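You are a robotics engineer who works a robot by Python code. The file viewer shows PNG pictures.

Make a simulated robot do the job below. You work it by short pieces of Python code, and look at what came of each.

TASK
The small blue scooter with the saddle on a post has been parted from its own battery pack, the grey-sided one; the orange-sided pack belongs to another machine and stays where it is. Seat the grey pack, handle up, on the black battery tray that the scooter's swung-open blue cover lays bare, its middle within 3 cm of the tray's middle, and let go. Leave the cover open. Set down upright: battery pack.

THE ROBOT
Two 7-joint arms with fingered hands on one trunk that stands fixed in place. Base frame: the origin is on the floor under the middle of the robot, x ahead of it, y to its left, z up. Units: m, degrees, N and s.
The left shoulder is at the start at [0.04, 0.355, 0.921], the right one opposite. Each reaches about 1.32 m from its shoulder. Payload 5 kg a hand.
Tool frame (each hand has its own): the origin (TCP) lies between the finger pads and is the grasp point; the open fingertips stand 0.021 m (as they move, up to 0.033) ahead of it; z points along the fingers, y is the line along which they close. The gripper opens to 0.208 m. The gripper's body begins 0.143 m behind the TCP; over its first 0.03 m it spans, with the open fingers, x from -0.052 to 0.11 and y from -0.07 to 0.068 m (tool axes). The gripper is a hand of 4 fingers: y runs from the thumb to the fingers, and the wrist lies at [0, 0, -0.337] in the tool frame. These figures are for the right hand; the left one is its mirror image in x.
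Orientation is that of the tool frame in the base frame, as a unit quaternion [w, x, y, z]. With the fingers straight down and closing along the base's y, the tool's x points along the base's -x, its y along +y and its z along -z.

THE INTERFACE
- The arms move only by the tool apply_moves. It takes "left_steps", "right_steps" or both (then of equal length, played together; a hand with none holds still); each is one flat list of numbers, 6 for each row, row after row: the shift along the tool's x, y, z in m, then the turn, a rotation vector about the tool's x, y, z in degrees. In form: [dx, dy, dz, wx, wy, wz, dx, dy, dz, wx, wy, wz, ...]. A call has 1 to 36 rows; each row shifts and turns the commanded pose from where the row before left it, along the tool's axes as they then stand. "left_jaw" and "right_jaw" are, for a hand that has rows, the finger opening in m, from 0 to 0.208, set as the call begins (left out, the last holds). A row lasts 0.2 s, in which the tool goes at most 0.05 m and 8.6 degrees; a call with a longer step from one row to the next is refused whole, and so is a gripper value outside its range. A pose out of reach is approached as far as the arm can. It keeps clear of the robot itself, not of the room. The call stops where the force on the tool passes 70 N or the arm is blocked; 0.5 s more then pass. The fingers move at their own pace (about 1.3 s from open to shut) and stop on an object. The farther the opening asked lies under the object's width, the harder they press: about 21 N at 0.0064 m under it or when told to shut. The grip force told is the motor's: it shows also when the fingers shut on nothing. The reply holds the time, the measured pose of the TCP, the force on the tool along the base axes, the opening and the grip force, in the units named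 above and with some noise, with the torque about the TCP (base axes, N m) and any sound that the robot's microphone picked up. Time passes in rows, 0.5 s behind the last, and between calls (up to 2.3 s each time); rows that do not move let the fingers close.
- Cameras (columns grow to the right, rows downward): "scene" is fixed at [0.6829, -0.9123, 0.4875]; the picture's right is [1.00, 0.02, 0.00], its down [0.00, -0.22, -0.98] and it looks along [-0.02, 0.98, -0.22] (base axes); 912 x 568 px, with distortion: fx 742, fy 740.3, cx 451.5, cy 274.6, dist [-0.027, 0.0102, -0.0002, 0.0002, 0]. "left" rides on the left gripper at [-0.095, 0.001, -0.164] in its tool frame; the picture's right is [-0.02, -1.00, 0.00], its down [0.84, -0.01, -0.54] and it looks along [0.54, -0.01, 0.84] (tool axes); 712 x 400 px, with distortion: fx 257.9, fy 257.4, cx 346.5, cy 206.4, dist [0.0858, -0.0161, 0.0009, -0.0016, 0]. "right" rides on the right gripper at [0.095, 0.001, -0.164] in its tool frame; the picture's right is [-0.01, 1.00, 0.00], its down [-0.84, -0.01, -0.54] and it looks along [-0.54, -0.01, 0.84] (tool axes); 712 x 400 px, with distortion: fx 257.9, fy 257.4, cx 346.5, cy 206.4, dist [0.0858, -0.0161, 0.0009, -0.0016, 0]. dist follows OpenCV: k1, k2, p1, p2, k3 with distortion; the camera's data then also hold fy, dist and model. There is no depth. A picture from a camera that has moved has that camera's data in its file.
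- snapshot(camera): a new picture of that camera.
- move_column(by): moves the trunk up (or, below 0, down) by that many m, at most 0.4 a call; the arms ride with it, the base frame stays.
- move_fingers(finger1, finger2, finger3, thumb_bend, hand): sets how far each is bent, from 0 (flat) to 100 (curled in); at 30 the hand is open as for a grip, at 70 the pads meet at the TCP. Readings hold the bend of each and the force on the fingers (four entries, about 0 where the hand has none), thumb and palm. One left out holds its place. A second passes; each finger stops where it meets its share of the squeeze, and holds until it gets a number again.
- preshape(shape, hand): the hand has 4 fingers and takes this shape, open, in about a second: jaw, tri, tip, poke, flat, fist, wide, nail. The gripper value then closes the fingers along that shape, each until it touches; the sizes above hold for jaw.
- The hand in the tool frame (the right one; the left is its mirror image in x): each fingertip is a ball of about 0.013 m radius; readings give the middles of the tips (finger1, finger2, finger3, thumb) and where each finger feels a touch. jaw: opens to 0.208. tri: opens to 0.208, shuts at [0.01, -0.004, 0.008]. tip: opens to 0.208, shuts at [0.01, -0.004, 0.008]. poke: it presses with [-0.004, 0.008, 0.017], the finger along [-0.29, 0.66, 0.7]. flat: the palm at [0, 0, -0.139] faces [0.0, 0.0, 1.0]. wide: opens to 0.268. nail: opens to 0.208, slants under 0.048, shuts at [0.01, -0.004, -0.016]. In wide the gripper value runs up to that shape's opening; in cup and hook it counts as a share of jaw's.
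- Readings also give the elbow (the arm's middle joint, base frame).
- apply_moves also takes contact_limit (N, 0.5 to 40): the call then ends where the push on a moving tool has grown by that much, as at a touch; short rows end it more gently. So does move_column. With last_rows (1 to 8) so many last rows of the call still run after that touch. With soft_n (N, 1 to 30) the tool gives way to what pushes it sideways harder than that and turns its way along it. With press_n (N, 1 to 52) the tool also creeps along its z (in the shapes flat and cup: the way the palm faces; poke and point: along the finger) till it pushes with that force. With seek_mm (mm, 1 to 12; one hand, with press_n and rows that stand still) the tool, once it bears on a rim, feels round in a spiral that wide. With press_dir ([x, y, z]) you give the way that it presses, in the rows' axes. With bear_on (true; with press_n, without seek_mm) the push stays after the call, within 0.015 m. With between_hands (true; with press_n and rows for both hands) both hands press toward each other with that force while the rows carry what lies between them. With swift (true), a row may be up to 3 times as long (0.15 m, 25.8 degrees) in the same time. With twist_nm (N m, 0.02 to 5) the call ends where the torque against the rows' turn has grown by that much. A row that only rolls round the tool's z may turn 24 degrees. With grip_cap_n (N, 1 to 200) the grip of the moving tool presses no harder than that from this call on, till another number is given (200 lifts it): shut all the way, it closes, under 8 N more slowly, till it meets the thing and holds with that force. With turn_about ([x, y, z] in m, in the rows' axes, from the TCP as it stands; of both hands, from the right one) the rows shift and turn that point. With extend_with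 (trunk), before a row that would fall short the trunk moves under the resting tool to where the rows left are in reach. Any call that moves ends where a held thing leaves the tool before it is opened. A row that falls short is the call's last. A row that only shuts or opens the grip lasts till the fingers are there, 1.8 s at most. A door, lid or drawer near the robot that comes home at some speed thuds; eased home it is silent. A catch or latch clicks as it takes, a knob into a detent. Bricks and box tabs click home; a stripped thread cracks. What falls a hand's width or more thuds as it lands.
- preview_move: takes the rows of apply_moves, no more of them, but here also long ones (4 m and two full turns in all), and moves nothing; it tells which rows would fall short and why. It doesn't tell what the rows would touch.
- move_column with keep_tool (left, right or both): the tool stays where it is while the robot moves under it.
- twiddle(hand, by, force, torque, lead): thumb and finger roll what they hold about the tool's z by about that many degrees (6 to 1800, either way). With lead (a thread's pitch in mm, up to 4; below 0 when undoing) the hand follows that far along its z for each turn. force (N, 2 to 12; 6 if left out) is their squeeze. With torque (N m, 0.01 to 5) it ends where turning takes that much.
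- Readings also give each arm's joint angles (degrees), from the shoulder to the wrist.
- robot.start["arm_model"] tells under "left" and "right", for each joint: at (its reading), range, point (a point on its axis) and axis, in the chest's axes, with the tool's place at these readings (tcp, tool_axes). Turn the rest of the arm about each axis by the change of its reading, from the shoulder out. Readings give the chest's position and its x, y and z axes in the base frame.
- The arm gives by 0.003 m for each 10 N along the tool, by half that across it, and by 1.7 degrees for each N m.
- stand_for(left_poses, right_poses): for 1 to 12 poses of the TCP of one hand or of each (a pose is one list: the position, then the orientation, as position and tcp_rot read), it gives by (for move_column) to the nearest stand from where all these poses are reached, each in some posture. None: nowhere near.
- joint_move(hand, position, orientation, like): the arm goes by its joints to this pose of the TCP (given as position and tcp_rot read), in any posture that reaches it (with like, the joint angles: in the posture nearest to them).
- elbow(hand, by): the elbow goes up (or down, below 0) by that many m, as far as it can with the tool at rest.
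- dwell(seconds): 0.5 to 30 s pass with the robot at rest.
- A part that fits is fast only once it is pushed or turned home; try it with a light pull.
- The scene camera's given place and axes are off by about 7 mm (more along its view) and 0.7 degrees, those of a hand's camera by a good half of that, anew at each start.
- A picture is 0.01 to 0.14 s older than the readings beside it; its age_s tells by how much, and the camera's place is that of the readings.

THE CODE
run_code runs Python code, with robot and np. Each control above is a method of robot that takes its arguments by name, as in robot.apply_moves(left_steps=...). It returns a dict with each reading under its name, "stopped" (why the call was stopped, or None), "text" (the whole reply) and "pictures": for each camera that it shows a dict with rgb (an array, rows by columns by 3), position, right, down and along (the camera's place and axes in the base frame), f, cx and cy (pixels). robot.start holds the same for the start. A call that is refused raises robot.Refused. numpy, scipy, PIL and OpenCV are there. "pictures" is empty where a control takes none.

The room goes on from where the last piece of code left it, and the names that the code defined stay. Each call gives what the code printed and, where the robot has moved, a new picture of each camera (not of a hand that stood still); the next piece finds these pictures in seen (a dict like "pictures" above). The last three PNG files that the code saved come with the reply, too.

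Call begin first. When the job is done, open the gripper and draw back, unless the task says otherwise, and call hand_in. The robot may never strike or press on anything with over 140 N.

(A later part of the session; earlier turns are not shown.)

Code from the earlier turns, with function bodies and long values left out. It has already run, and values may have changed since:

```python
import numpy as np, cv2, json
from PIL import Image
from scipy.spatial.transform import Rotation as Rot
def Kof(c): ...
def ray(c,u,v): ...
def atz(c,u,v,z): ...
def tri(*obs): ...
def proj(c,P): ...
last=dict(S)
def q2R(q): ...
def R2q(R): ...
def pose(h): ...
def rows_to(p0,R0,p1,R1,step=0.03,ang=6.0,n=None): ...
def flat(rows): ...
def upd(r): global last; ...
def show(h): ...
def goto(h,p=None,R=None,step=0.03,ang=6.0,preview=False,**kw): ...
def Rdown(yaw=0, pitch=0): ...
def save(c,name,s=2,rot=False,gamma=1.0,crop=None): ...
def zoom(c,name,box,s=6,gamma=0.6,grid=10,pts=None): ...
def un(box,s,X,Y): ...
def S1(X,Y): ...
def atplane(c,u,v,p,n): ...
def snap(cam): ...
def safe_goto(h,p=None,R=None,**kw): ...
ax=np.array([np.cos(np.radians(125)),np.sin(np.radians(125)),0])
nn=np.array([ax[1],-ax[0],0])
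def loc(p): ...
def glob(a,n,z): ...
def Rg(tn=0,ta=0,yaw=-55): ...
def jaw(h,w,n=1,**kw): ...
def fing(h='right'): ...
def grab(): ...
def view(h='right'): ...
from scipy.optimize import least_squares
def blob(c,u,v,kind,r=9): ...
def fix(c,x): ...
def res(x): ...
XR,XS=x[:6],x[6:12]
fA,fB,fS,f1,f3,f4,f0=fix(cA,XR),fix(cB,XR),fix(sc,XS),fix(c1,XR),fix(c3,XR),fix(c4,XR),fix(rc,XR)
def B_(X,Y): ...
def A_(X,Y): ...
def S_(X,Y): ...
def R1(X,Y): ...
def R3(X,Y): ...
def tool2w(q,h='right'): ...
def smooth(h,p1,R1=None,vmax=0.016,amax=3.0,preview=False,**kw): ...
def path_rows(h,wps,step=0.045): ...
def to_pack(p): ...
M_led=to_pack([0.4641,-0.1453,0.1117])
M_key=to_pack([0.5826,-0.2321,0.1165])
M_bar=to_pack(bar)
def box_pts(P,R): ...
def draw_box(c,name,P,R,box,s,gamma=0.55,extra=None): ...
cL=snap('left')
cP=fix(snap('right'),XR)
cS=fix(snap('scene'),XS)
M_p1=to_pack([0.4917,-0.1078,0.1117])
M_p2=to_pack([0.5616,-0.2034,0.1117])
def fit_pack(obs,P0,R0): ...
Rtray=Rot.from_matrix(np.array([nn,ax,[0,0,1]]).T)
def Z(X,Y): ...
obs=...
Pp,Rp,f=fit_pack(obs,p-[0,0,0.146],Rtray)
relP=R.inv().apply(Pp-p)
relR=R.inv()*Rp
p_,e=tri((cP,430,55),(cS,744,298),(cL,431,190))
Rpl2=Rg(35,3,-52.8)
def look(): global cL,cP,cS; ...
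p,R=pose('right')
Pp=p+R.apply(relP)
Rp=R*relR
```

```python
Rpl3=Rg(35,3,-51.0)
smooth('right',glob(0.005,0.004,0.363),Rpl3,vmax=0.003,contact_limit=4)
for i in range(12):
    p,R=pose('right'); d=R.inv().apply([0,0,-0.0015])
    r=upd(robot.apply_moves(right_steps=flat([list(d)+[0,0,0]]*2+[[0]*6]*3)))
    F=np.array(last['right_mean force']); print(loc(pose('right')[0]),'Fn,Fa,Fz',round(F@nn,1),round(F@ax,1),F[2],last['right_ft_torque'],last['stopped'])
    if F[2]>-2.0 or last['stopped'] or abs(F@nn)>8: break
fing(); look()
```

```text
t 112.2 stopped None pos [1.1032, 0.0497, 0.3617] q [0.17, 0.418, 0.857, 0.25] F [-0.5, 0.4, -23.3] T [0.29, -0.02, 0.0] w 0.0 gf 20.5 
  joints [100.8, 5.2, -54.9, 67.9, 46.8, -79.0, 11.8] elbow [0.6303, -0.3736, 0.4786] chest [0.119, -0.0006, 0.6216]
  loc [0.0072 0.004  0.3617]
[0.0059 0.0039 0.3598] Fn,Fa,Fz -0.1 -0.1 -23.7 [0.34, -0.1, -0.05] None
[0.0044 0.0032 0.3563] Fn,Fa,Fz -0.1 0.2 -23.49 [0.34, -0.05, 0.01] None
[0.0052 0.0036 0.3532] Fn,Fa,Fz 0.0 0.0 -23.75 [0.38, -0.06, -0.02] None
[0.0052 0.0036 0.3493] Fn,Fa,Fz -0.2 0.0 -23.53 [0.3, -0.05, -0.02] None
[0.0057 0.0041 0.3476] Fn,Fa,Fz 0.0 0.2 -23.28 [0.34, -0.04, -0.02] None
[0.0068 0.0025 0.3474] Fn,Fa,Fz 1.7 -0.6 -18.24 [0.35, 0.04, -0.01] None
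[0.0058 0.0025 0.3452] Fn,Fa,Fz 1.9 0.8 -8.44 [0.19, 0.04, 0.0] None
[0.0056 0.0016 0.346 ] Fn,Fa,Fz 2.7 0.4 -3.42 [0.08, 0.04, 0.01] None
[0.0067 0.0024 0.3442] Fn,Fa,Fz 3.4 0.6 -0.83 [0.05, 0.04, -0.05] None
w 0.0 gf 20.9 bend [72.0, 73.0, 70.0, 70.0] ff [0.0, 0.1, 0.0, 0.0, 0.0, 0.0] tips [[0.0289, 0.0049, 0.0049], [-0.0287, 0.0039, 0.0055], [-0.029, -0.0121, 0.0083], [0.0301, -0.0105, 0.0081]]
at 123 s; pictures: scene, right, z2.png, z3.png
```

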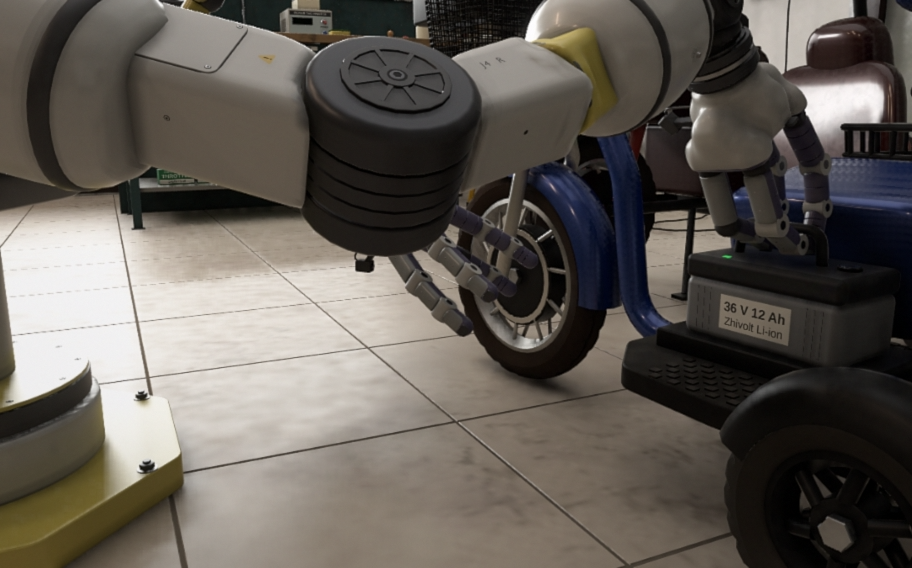

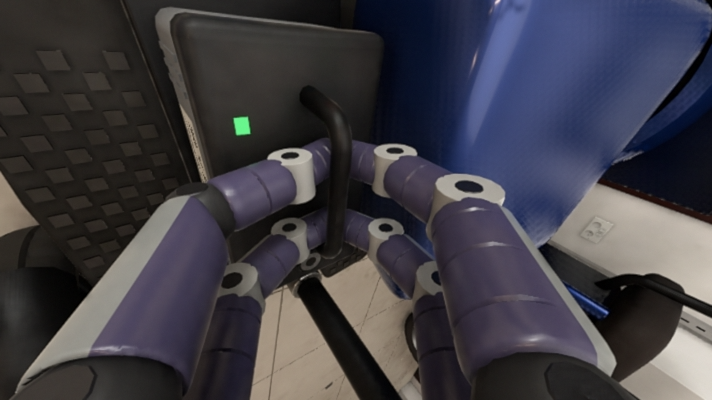

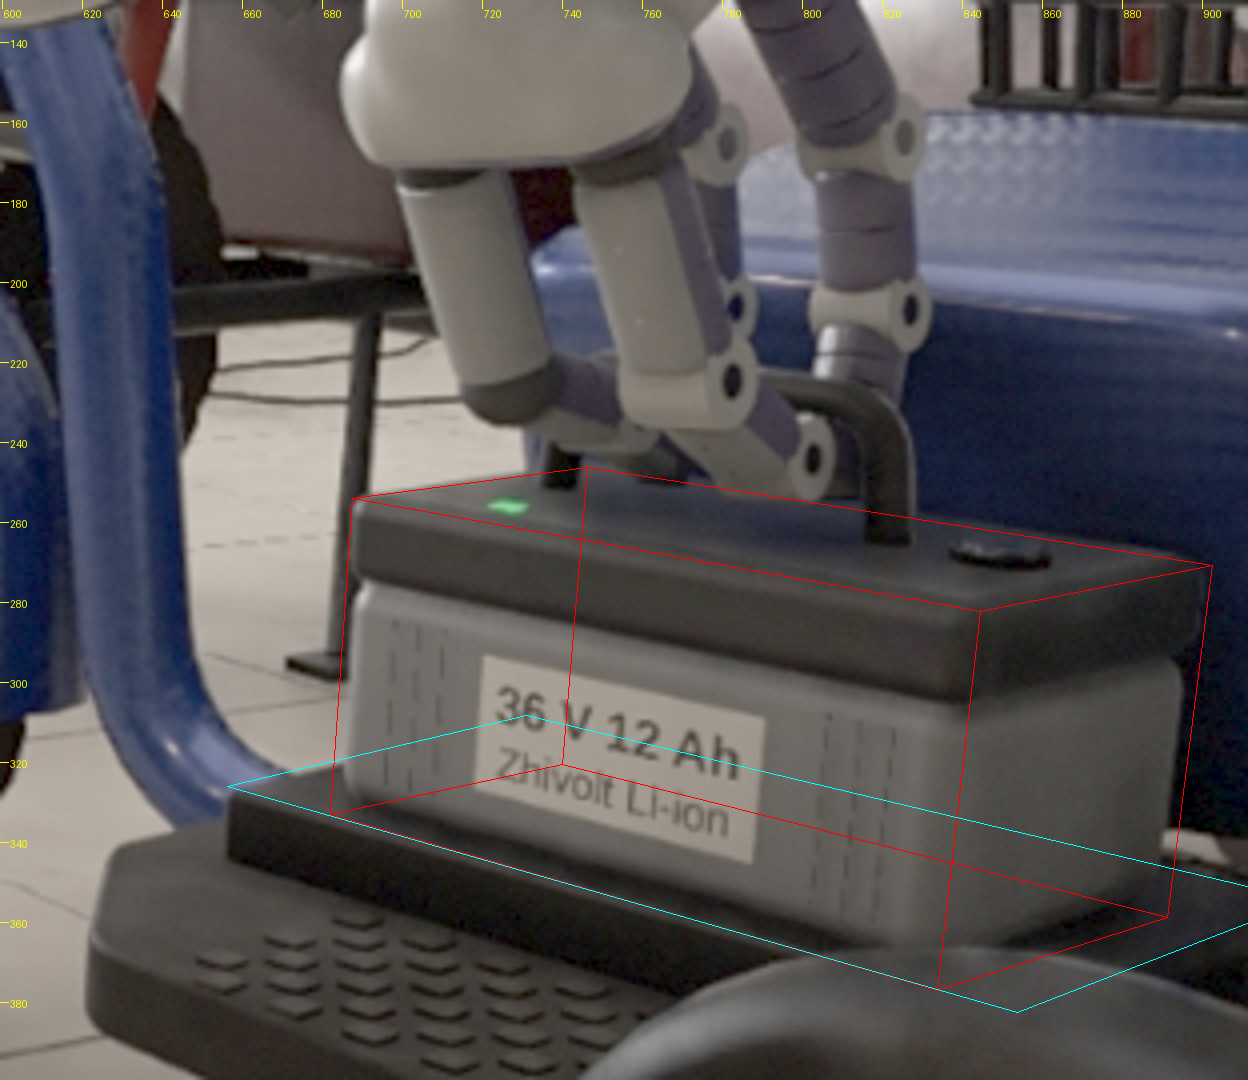

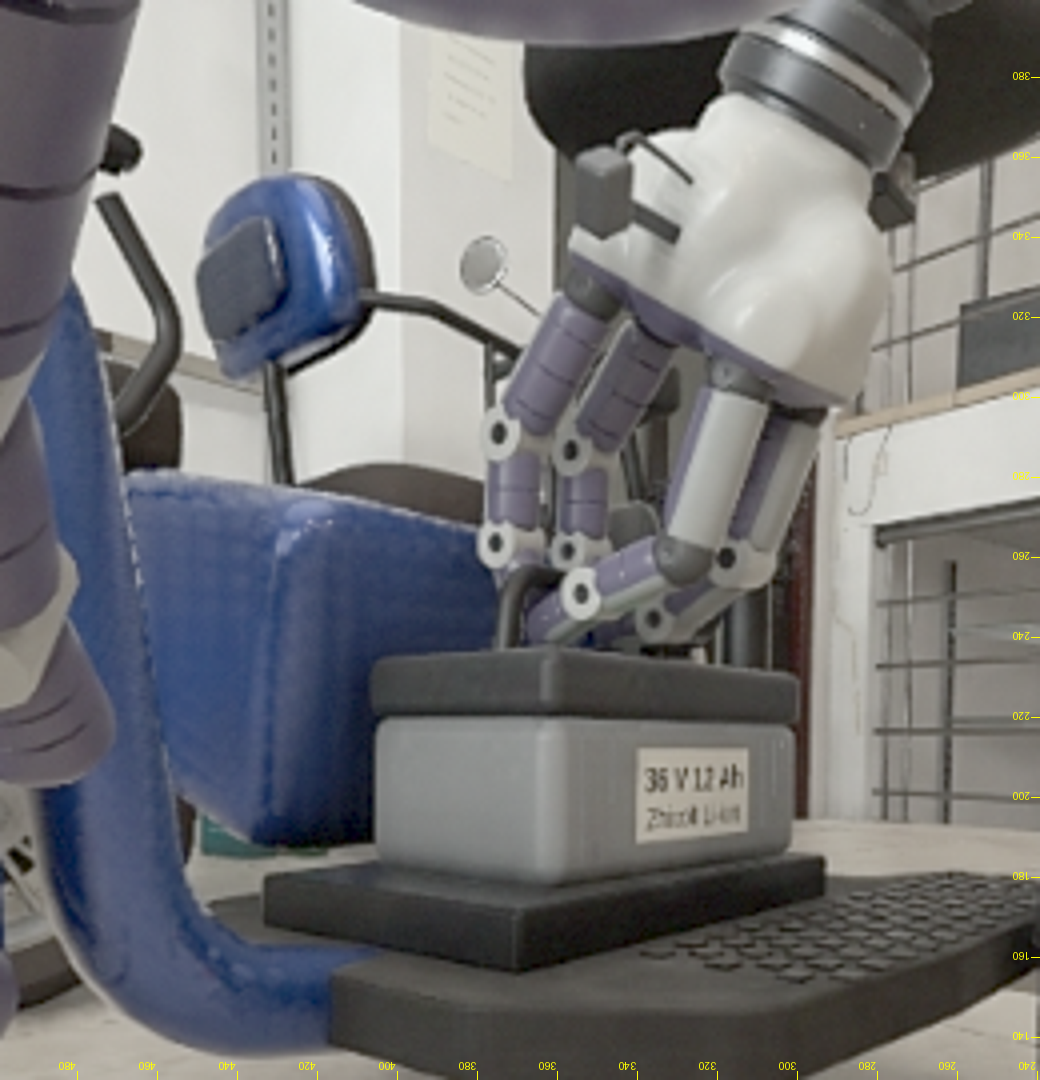

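```python
p,R=pose('right'); d=R.inv().apply([0,0,0.001])
r=upd(robot.apply_moves(right_steps=flat([[0]*6]+[list(d)+[0,0,0]]*3+[[0]*6]*4),right_jaw=0.026)); show('right'); fing(); print(last['right_mean force'],loc(pose('right')[0]))
look(); zoom(cP,'z1',(220,60,480,300),4,0.55,20)
```

```text
t 126.6 stopped None pos [1.1027, 0.0491, 0.3479] q [0.169, 0.417, 0.856, 0.254] F [2.7, 0.7, 13.0] T [0.27, 0.26, -0.08] w 0.0249 gf 0.1 
  joints [99.2, 5.5, -54.6, 68.0, 46.4, -77.7, 11.3] elbow [0.6283, -0.3731, 0.467] chest [0.1185, 0.0009, 0.6224]
w 0.0249 gf 0.1 bend [65.0, 65.0, 65.0, 66.0] ff [0.1, 0.1, 0.0, 0.1, 12.7, 0.0] tips [[0.0289, 0.0254, 0.0085], [-0.0293, 0.0256, 0.0083], [-0.0295, -0.0255, 0.008], [0.0289, -0.0232, 0.008]]
[0.89, -0.56, 11.28] [0.007  0.0033 0.3479]
at 127 s; pictures: scene, right, z2.png, z3.png, z1.png
```

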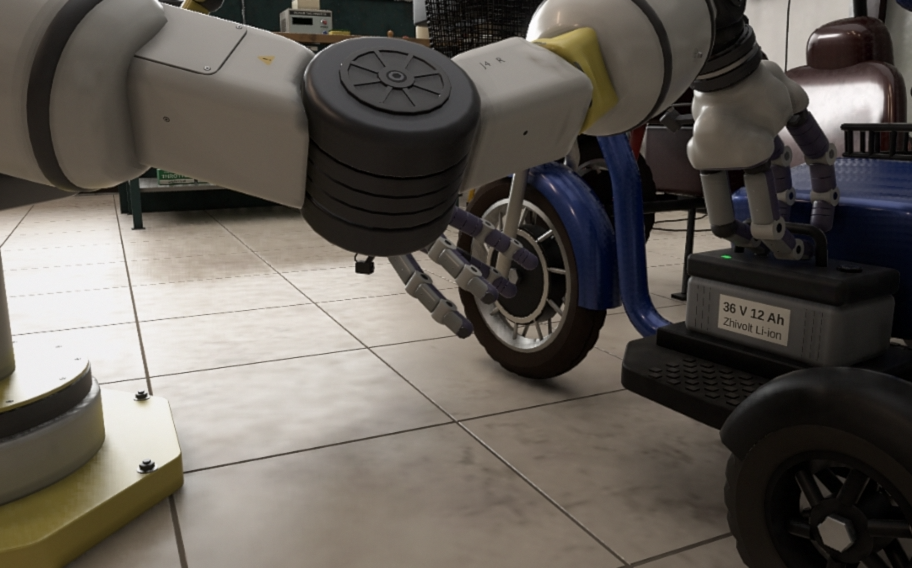

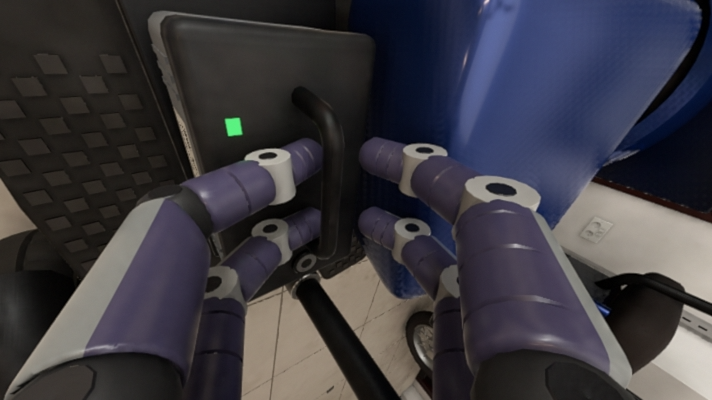

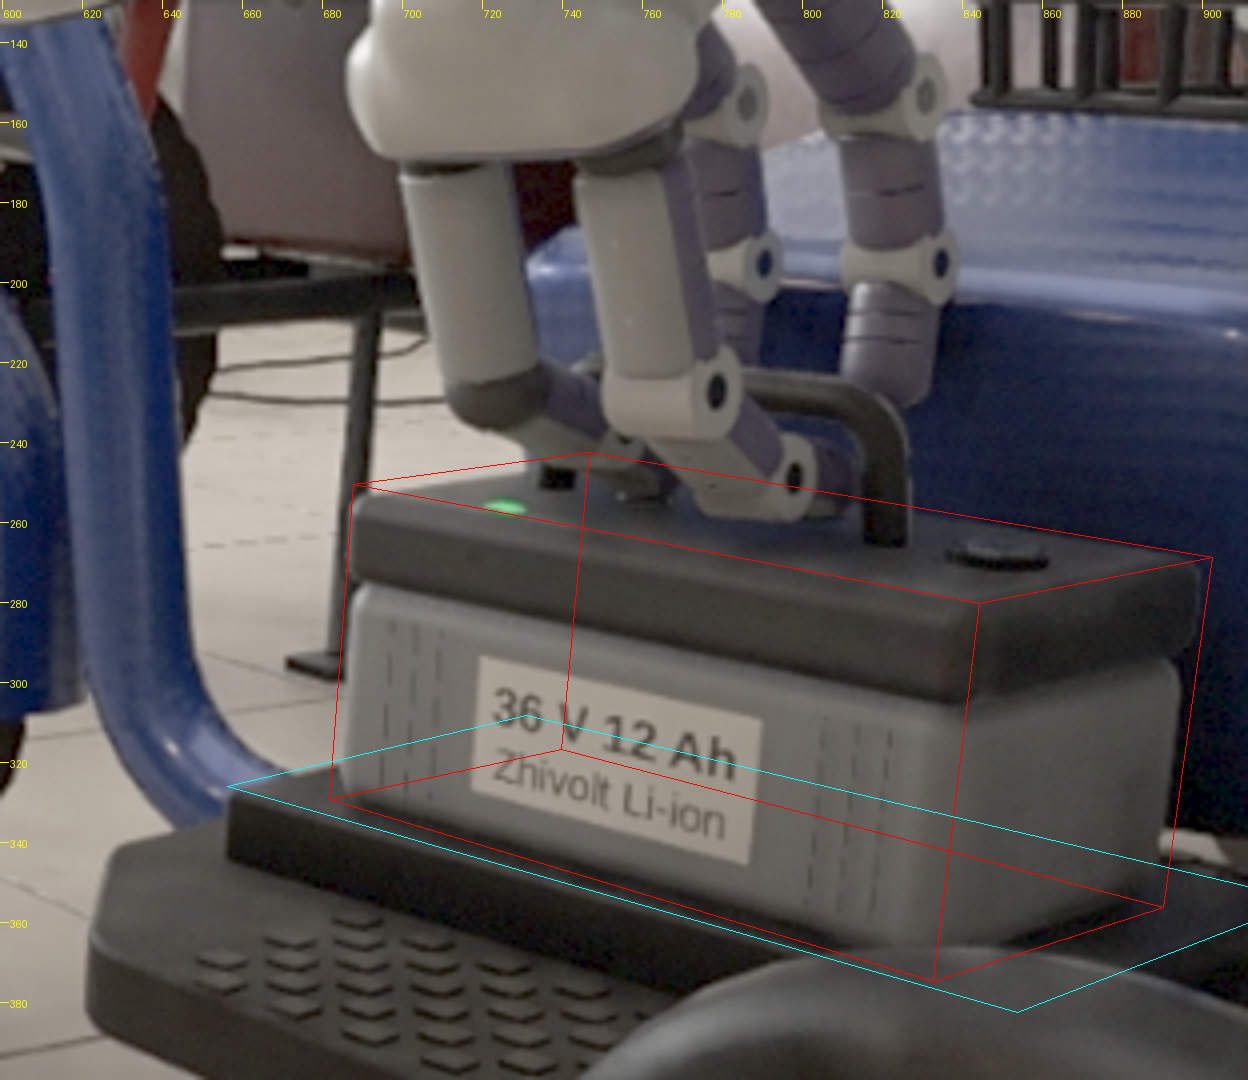

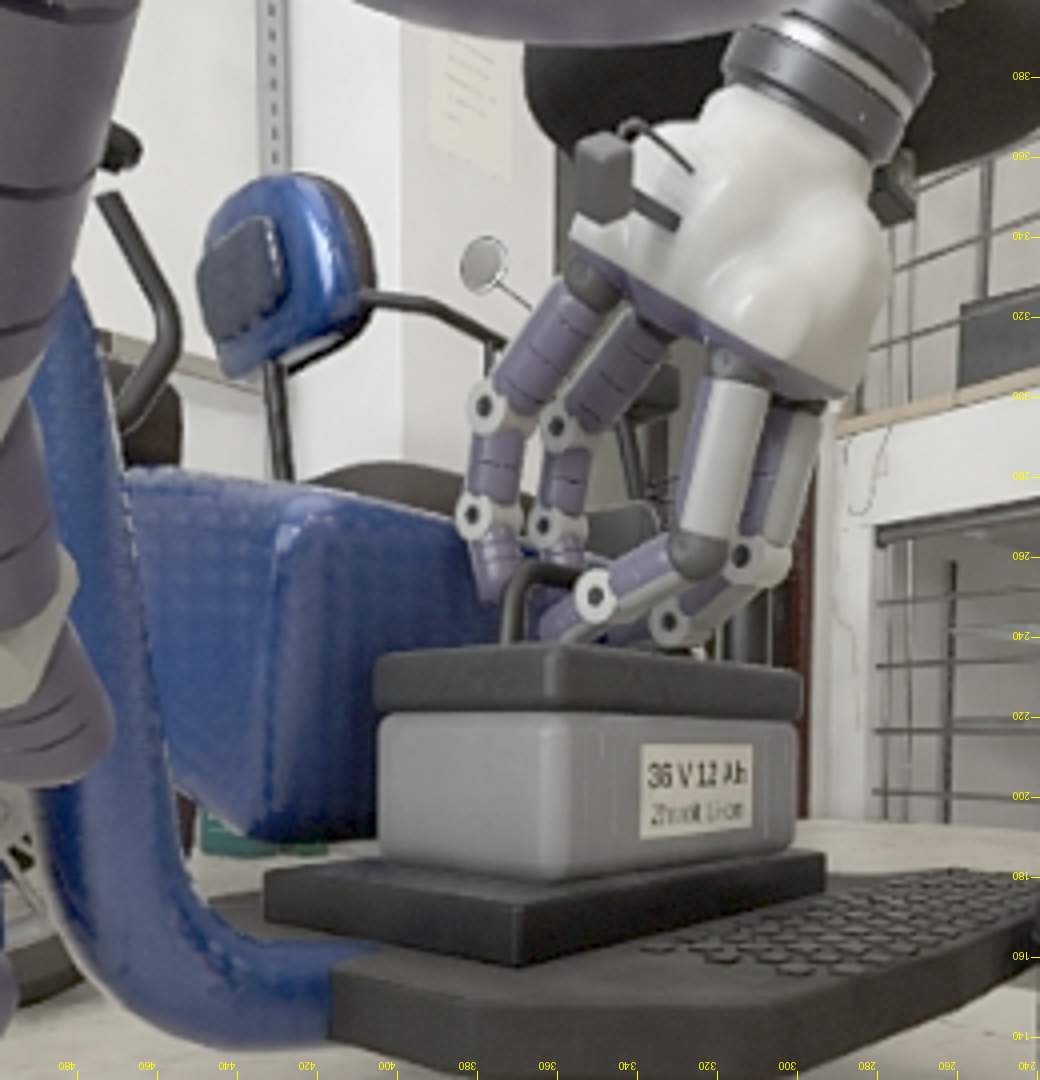

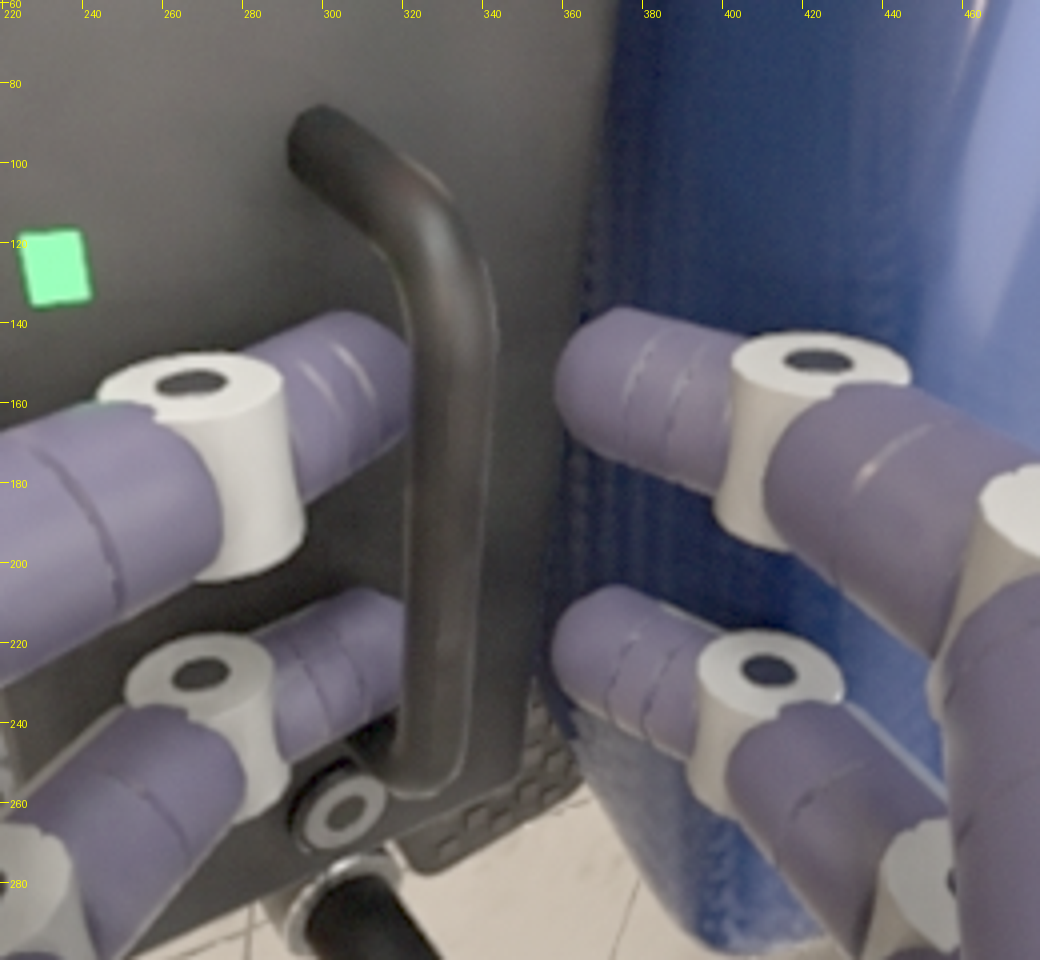

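```python
rows=[[0,-0.001,-0.003,0,0,0],[0,-0.002,-0.003,0,0,0],[0,-0.002,-0.003,0,0,0],[0,-0.001,-0.003,0,0,0],[0]*6,[0]*6]
r=upd(robot.apply_moves(right_steps=flat(rows))); show('right'); fing()
if abs(last['right_force'][2])<8:
    r=upd(robot.apply_moves(right_steps=flat([[0,0,-0.004,0,0,0]]*10),contact_limit=5)); show('right'); fing(); print(loc(pose('right')[0]))
look()
```

```text
t 128.3 stopped None pos [1.094, 0.0423, 0.3499] q [0.169, 0.416, 0.857, 0.253] F [0.0, 1.1, 7.3] T [0.11, 0.22, -0.02] w 0.0267 gf 0.1 
  joints [98.8, 6.6, -54.5, 70.8, 46.3, -79.0, 12.2] elbow [0.625, -0.3832, 0.4639] chest [0.1187, 0.0009, 0.6223]
w 0.0267 gf 0.1 bend [65.0, 65.0, 65.0, 65.0] ff [0.1, 0.0, 0.0, 0.0, 7.1, 0.0] tips [[0.0289, 0.0254, 0.0085], [-0.0293, 0.0256, 0.0083], [-0.0295, -0.0255, 0.008], [0.0298, -0.0282, 0.0085]]
t 130.8 stopped None pos [1.0728, 0.0296, 0.3771] q [0.171, 0.415, 0.858, 0.25] F [0.8, 0.0, 0.1] T [-0.02, -0.01, -0.03] w 0.0268 gf 0.1 
  joints [99.2, 8.5, -53.7, 75.8, 46.7, -82.7, 13.8] elbow [0.626, -0.4016, 0.4675] chest [0.1189, 0.0009, 0.6222]
w 0.0268 gf 0.1 bend [65.0, 65.0, 65.0, 65.0] ff [0.0, 0.1, 0.0, 0.0, 0.0, 0.0] tips [[0.0289, 0.0254, 0.0085], [-0.0293, 0.0256, 0.0083], [-0.0295, -0.0255, 0.008], [0.029, -0.0265, 0.0092]]
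[ 0.0081 -0.0324  0.3771]
at 131 s; pictures: scene, right, z2.png, z3.png
```

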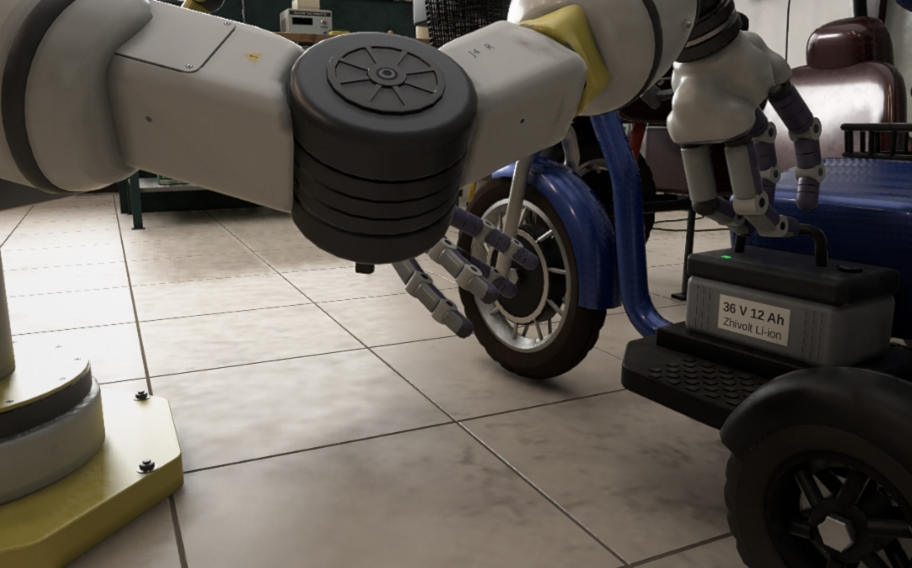

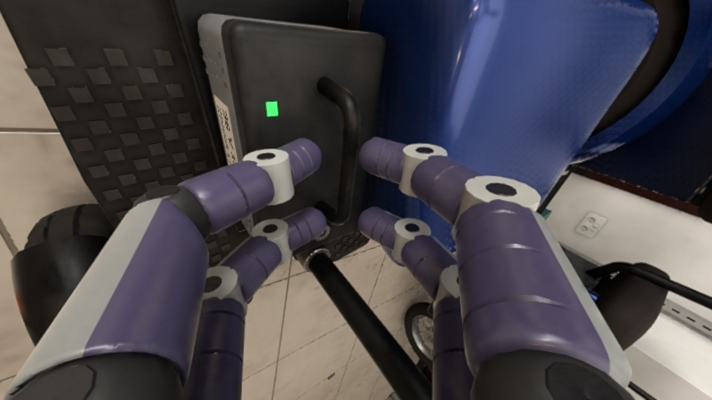

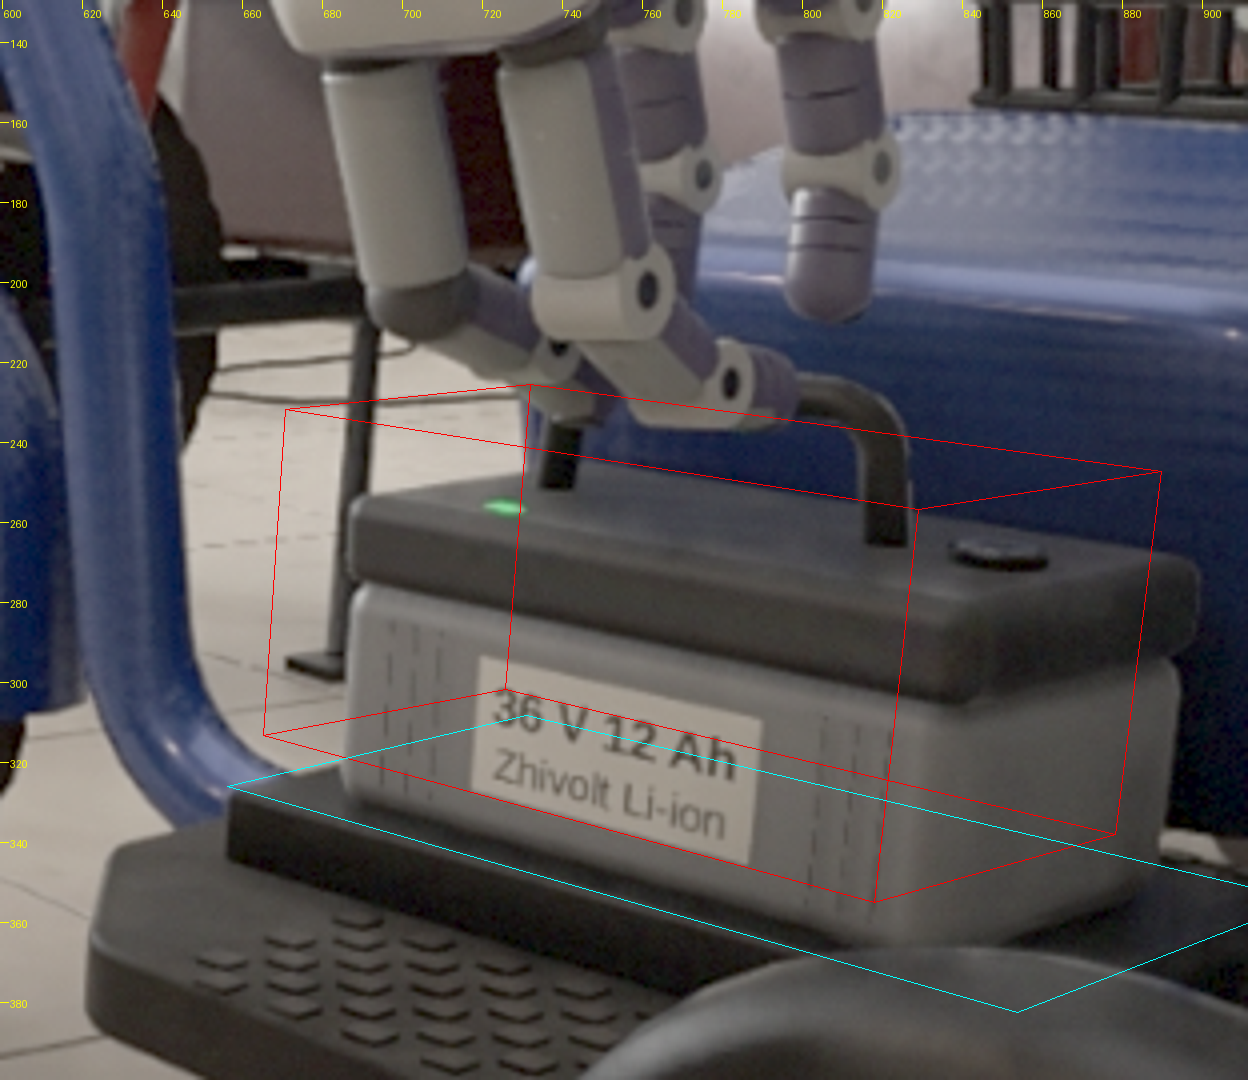

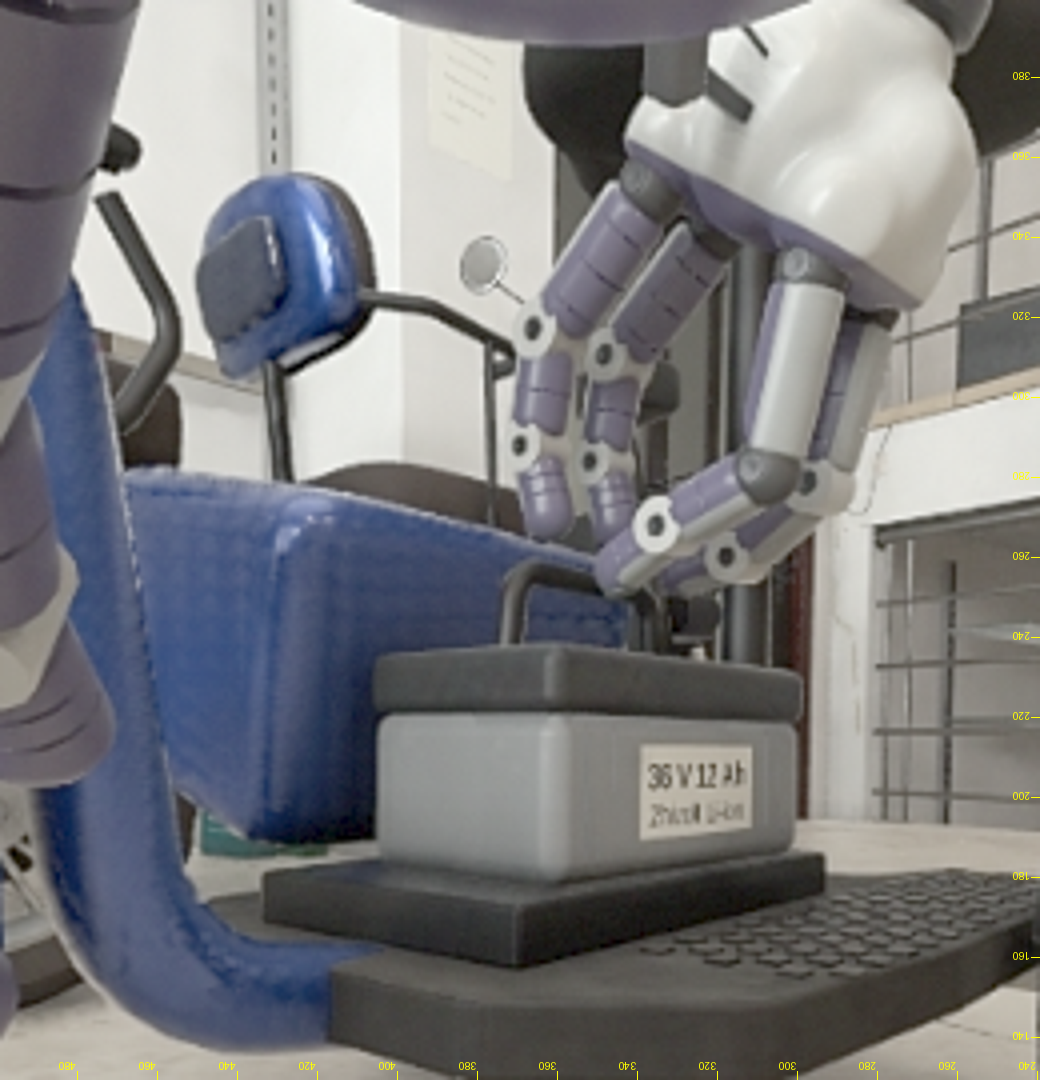

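```python
smooth('right',glob(0.02,-0.085,0.41),vmax=0.008,contact_limit=6)
cV0=fix(snap('right'),XR)
if not last['stopped']:
    smooth('right',glob(0.04,-0.27,0.41),vmax=0.02)
    cL=snap('left')
    safe_goto('left',[0.61,0.24,0.20],Rdown(-200,-18))
    jaw('right',0.208,3)
    safe_goto('right',glob(0.03,-0.27,0.42),Rdown(0,25),ang=5)
cV=fix(snap('right'),XR); cS=fix(snap('scene'),XS)
save(cV,'v1',2,True,0.6); zoom(cS,'z2',(620,200,912,400),5,0.5,20)
```

```text
t 134.3 stopped None pos [1.0235, 0.0084, 0.4101] q [0.171, 0.415, 0.858, 0.25] F [0.3, 0.3, 0.8] T [-0.01, 0.02, 0.02] w 0.0268 gf 0.0 
  joints [98.9, 12.3, -52.7, 85.9, 48.3, -88.3, 18.1] elbow [0.6228, -0.4373, 0.4671] chest [0.119, 0.0009, 0.6222]
  loc [ 0.0191 -0.0849  0.4101]
t 137.8 stopped None pos [0.8592, -0.079, 0.4109] q [0.171, 0.415, 0.858, 0.25] F [-0.3, -0.4, -0.3] T [0.01, 0.01, -0.03] w 0.0268 gf 0.1 
  joints [91.2, 25.4, -48.7, 115.8, 51.8, -98.7, 29.1] elbow [0.5695, -0.5488, 0.4167] chest [0.119, 0.0009, 0.6221]
  loc [ 0.0417 -0.2696  0.4109]
every row is in reach
left fingertips at the last pose, as now bent (base frame): [[0.547, 0.139, 0.185], [0.598, 0.12, 0.203], [0.678, 0.34, 0.204], [0.626, 0.359, 0.186]]
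t 139.6 stopped None pos [0.6091, 0.2404, 0.2022] q [0.029, 0.972, -0.171, 0.156] F [-0.5, -0.2, -0.2] T [-0.05, 0.01, -0.01] w 0.2079 gf 0.0 
  joints [76.4, 49.0, -59.3, 141.9, 54.6, -99.0, -31.2] elbow [0.4187, 0.7202, 0.3909] chest [0.119, 0.0009, 0.6221]
every row is in reach
right fingertips at the last pose, as now bent (base frame): [[0.843, 0.028, 0.399], [0.895, 0.028, 0.424], [0.895, -0.206, 0.424], [0.843, -0.206, 0.398]]
t 144.4 stopped None pos [0.865, -0.0899, 0.4195] q [0.217, 0.001, 0.976, 0.001] F [-0.6, 0.0, 1.2] T [0.06, 0.01, 0.05] w 0.2077 gf 0.0 
  joints [113.6, 23.9, -71.8, 105.7, 65.1, -101.5, -15.1] elbow [0.6152, -0.5269, 0.5858] chest [0.1187, 0.0009, 0.6229]
at 144 s; pictures: scene, right, left, v1.png, z2.png
```

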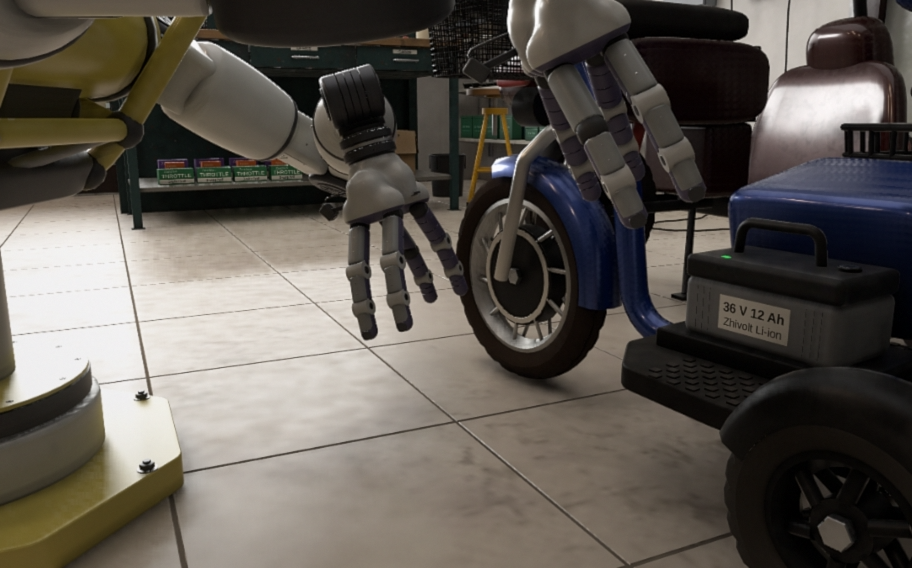

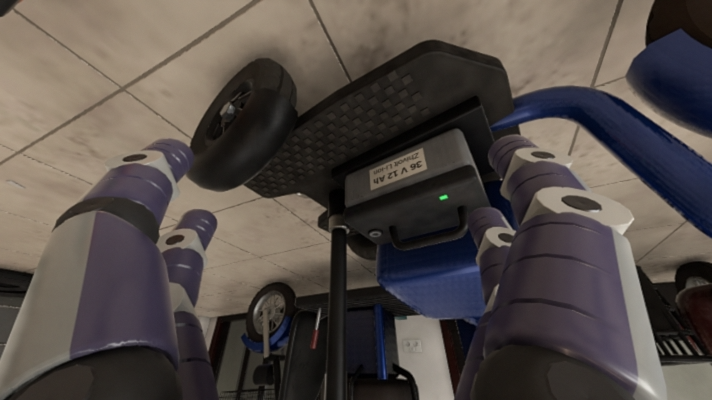

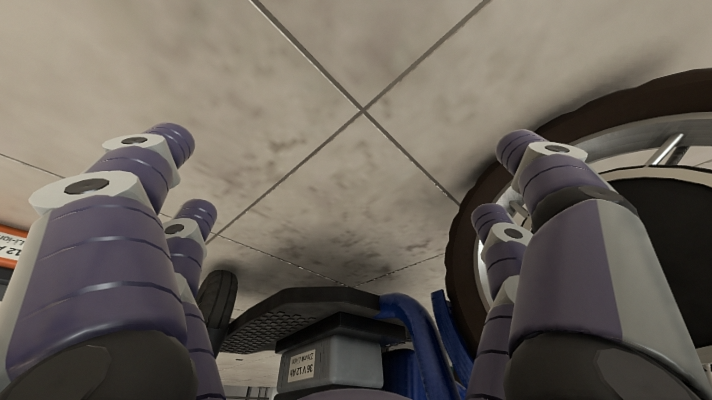

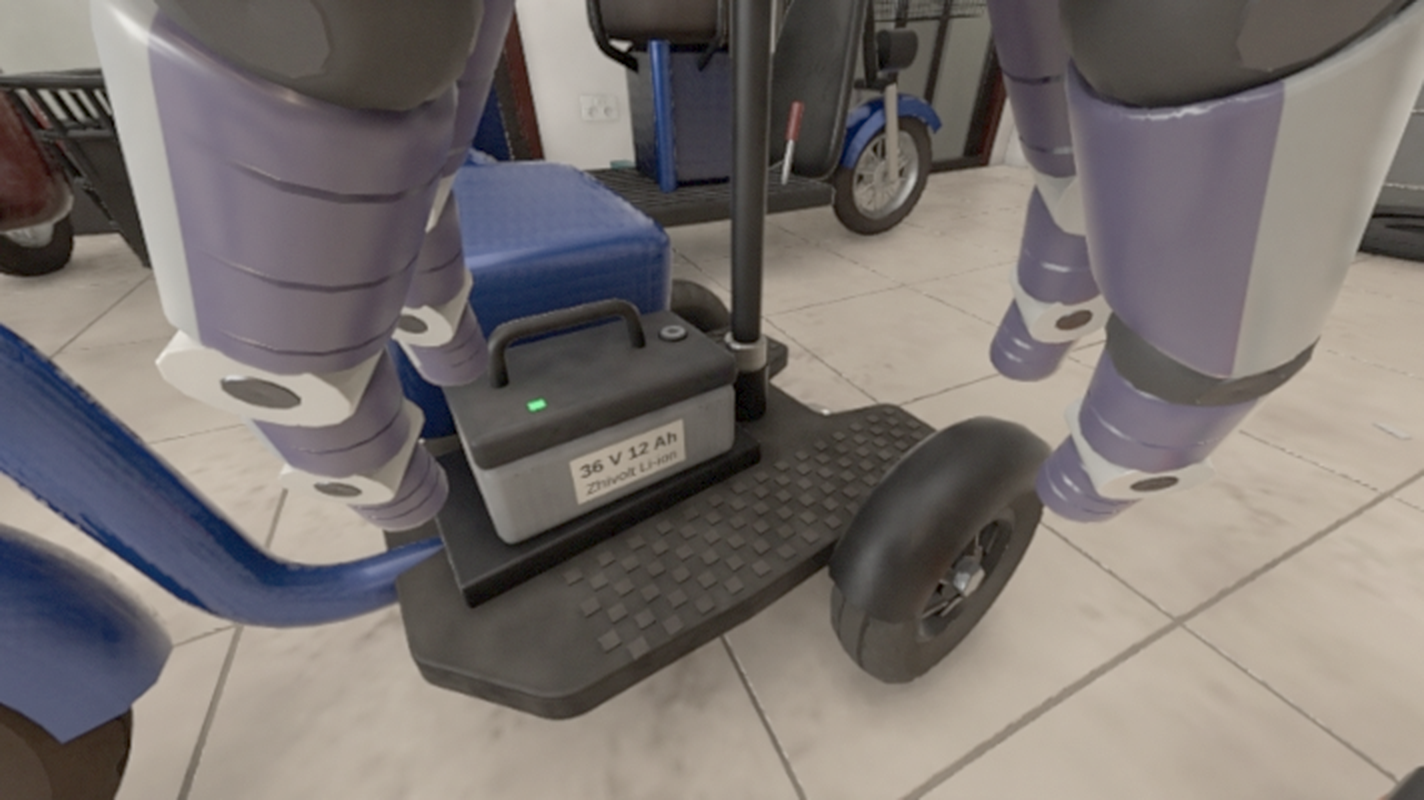

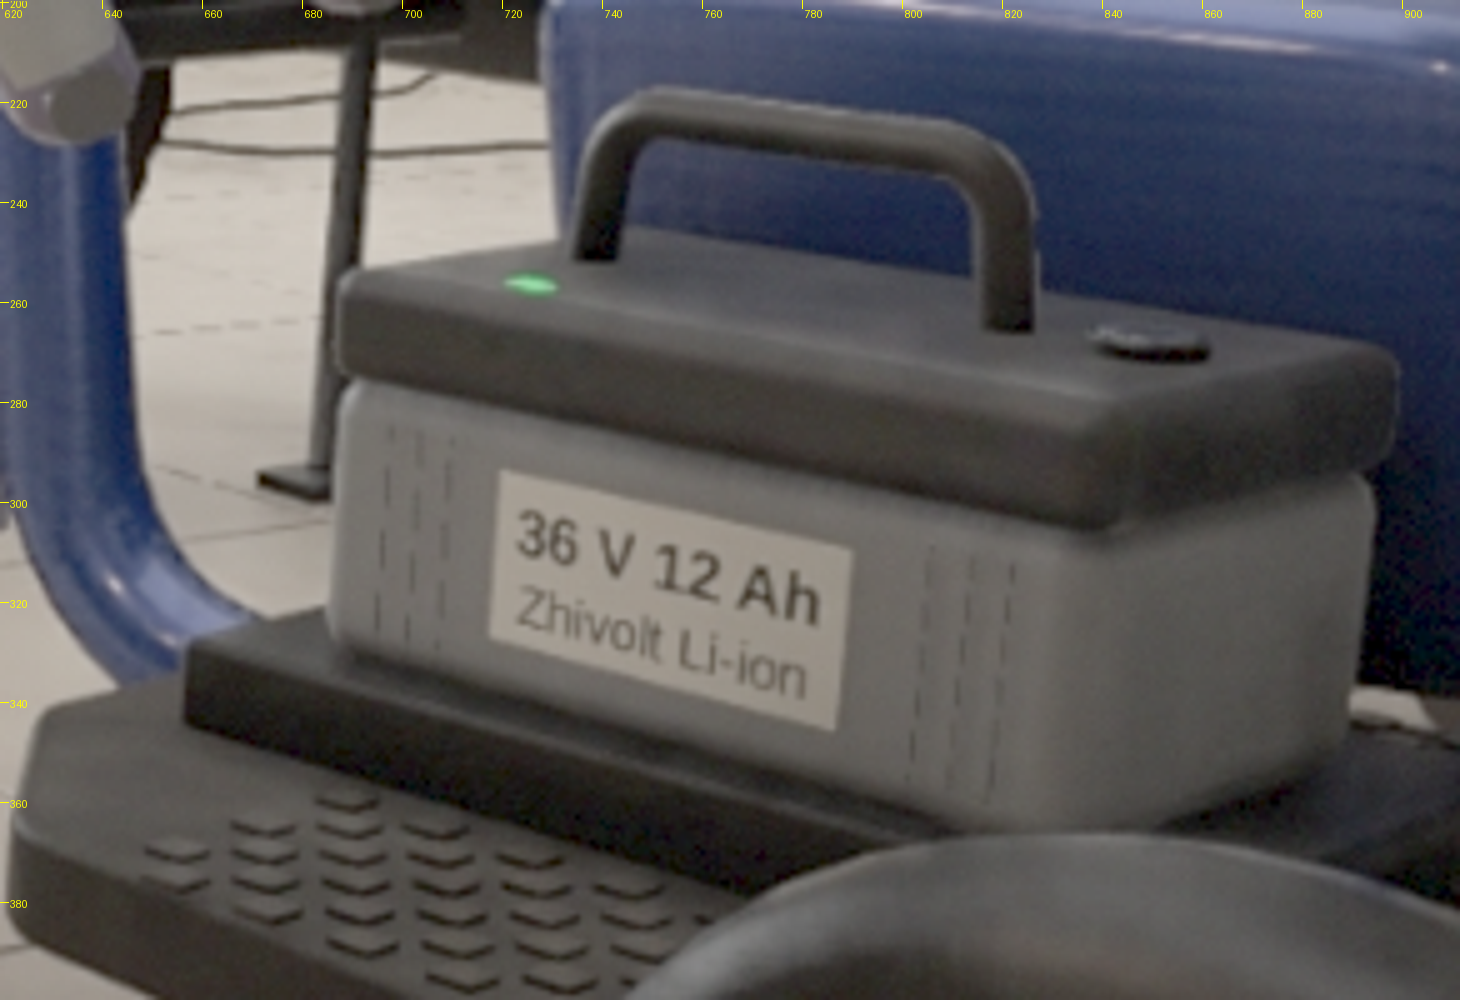

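```python
def Z(X,Y): return un((620,200),5,X,Y)
def V(X,Y): return (711.75-X/2,399.75-Y/2)
obs=[(cV,M_led,blob(cV,443,197,'g',8)),(cV,M_key,V(672,330)),(cV,M_p1,V(500,382)),(cV,M_p2,V(637,343)),
     (cS,M_led,Z(530,284)),(cS,M_key,Z(1152,338)),(cS,M_p1,Z(596,257)),(cS,M_p2,Z(1008,326))]
Pp,Rp,f=fit_pack(obs,glob(0,0,0.2),Rtray); print(np.round(f,1))
print('pack bottom centre in tray frame',loc(Pp),'offset',np.linalg.norm(loc(Pp)[:2]),'rot',(Rtray.inv()*Rp).as_rotvec(degrees=True))
print('tray near corners in this view',loc(atz(cV,*V(463,589),0.2)),loc(atz(cV,*V(760,447),0.2)))
draw_box(cV,'z1',Pp,Rp,(310,80,520,270),6); Image.open('z1.png').rotate(180).save('z1.png')
safe_goto('right',[0.74,-0.22,0.40],Rdown(-20,15),ang=5)
cO=fix(snap('right'),XR)
ok0=atz(f0,221.5,218,0.116); print('orange key at start',ok0,'expected now at',proj(cO,ok0))
zoom(cO,'z3',(0,0,712,400),2,0.7,50,pts=proj(cO,ok0))
```

```text
[ 0.3 -0.6  0.1 -1.2 -0.  -1.4 -0.3 -1.8  1.2 -0.3  0.3 -1.4  0.  -1.3
  0.4 -0.1]
pack bottom centre in tray frame [-0.0012 -0.0047  0.1988] offset 0.004879849254226795 rot [ 0.7168 -2.1694 -0.7733]
tray near corners in this view [ 0.1403 -0.0841  0.2   ] [-0.1354 -0.0836  0.2   ]
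every row is in reach
right fingertips at the last pose, as now bent (base frame): [[0.756, -0.101, 0.384], [0.809, -0.12, 0.399], [0.729, -0.34, 0.399], [0.677, -0.321, 0.383]]
t 146.3 stopped None pos [0.7397, -0.2195, 0.4004] q [0.134, 0.17, 0.976, -0.02] F [0.3, -0.7, -0.5] T [0.05, 0.05, 0.04] w 0.2077 gf 0.1 
  joints [124.2, 39.0, -82.5, 120.3, 84.1, -99.9, 9.7] elbow [0.5537, -0.6453, 0.6562] chest [0.1216, 0.0004, 0.6195]
orange key at start [ 0.6942 -0.5836  0.116 ] expected now at [[121.651  106.7305]]
at 146 s; pictures: scene, right, z1.png, z3.png
```

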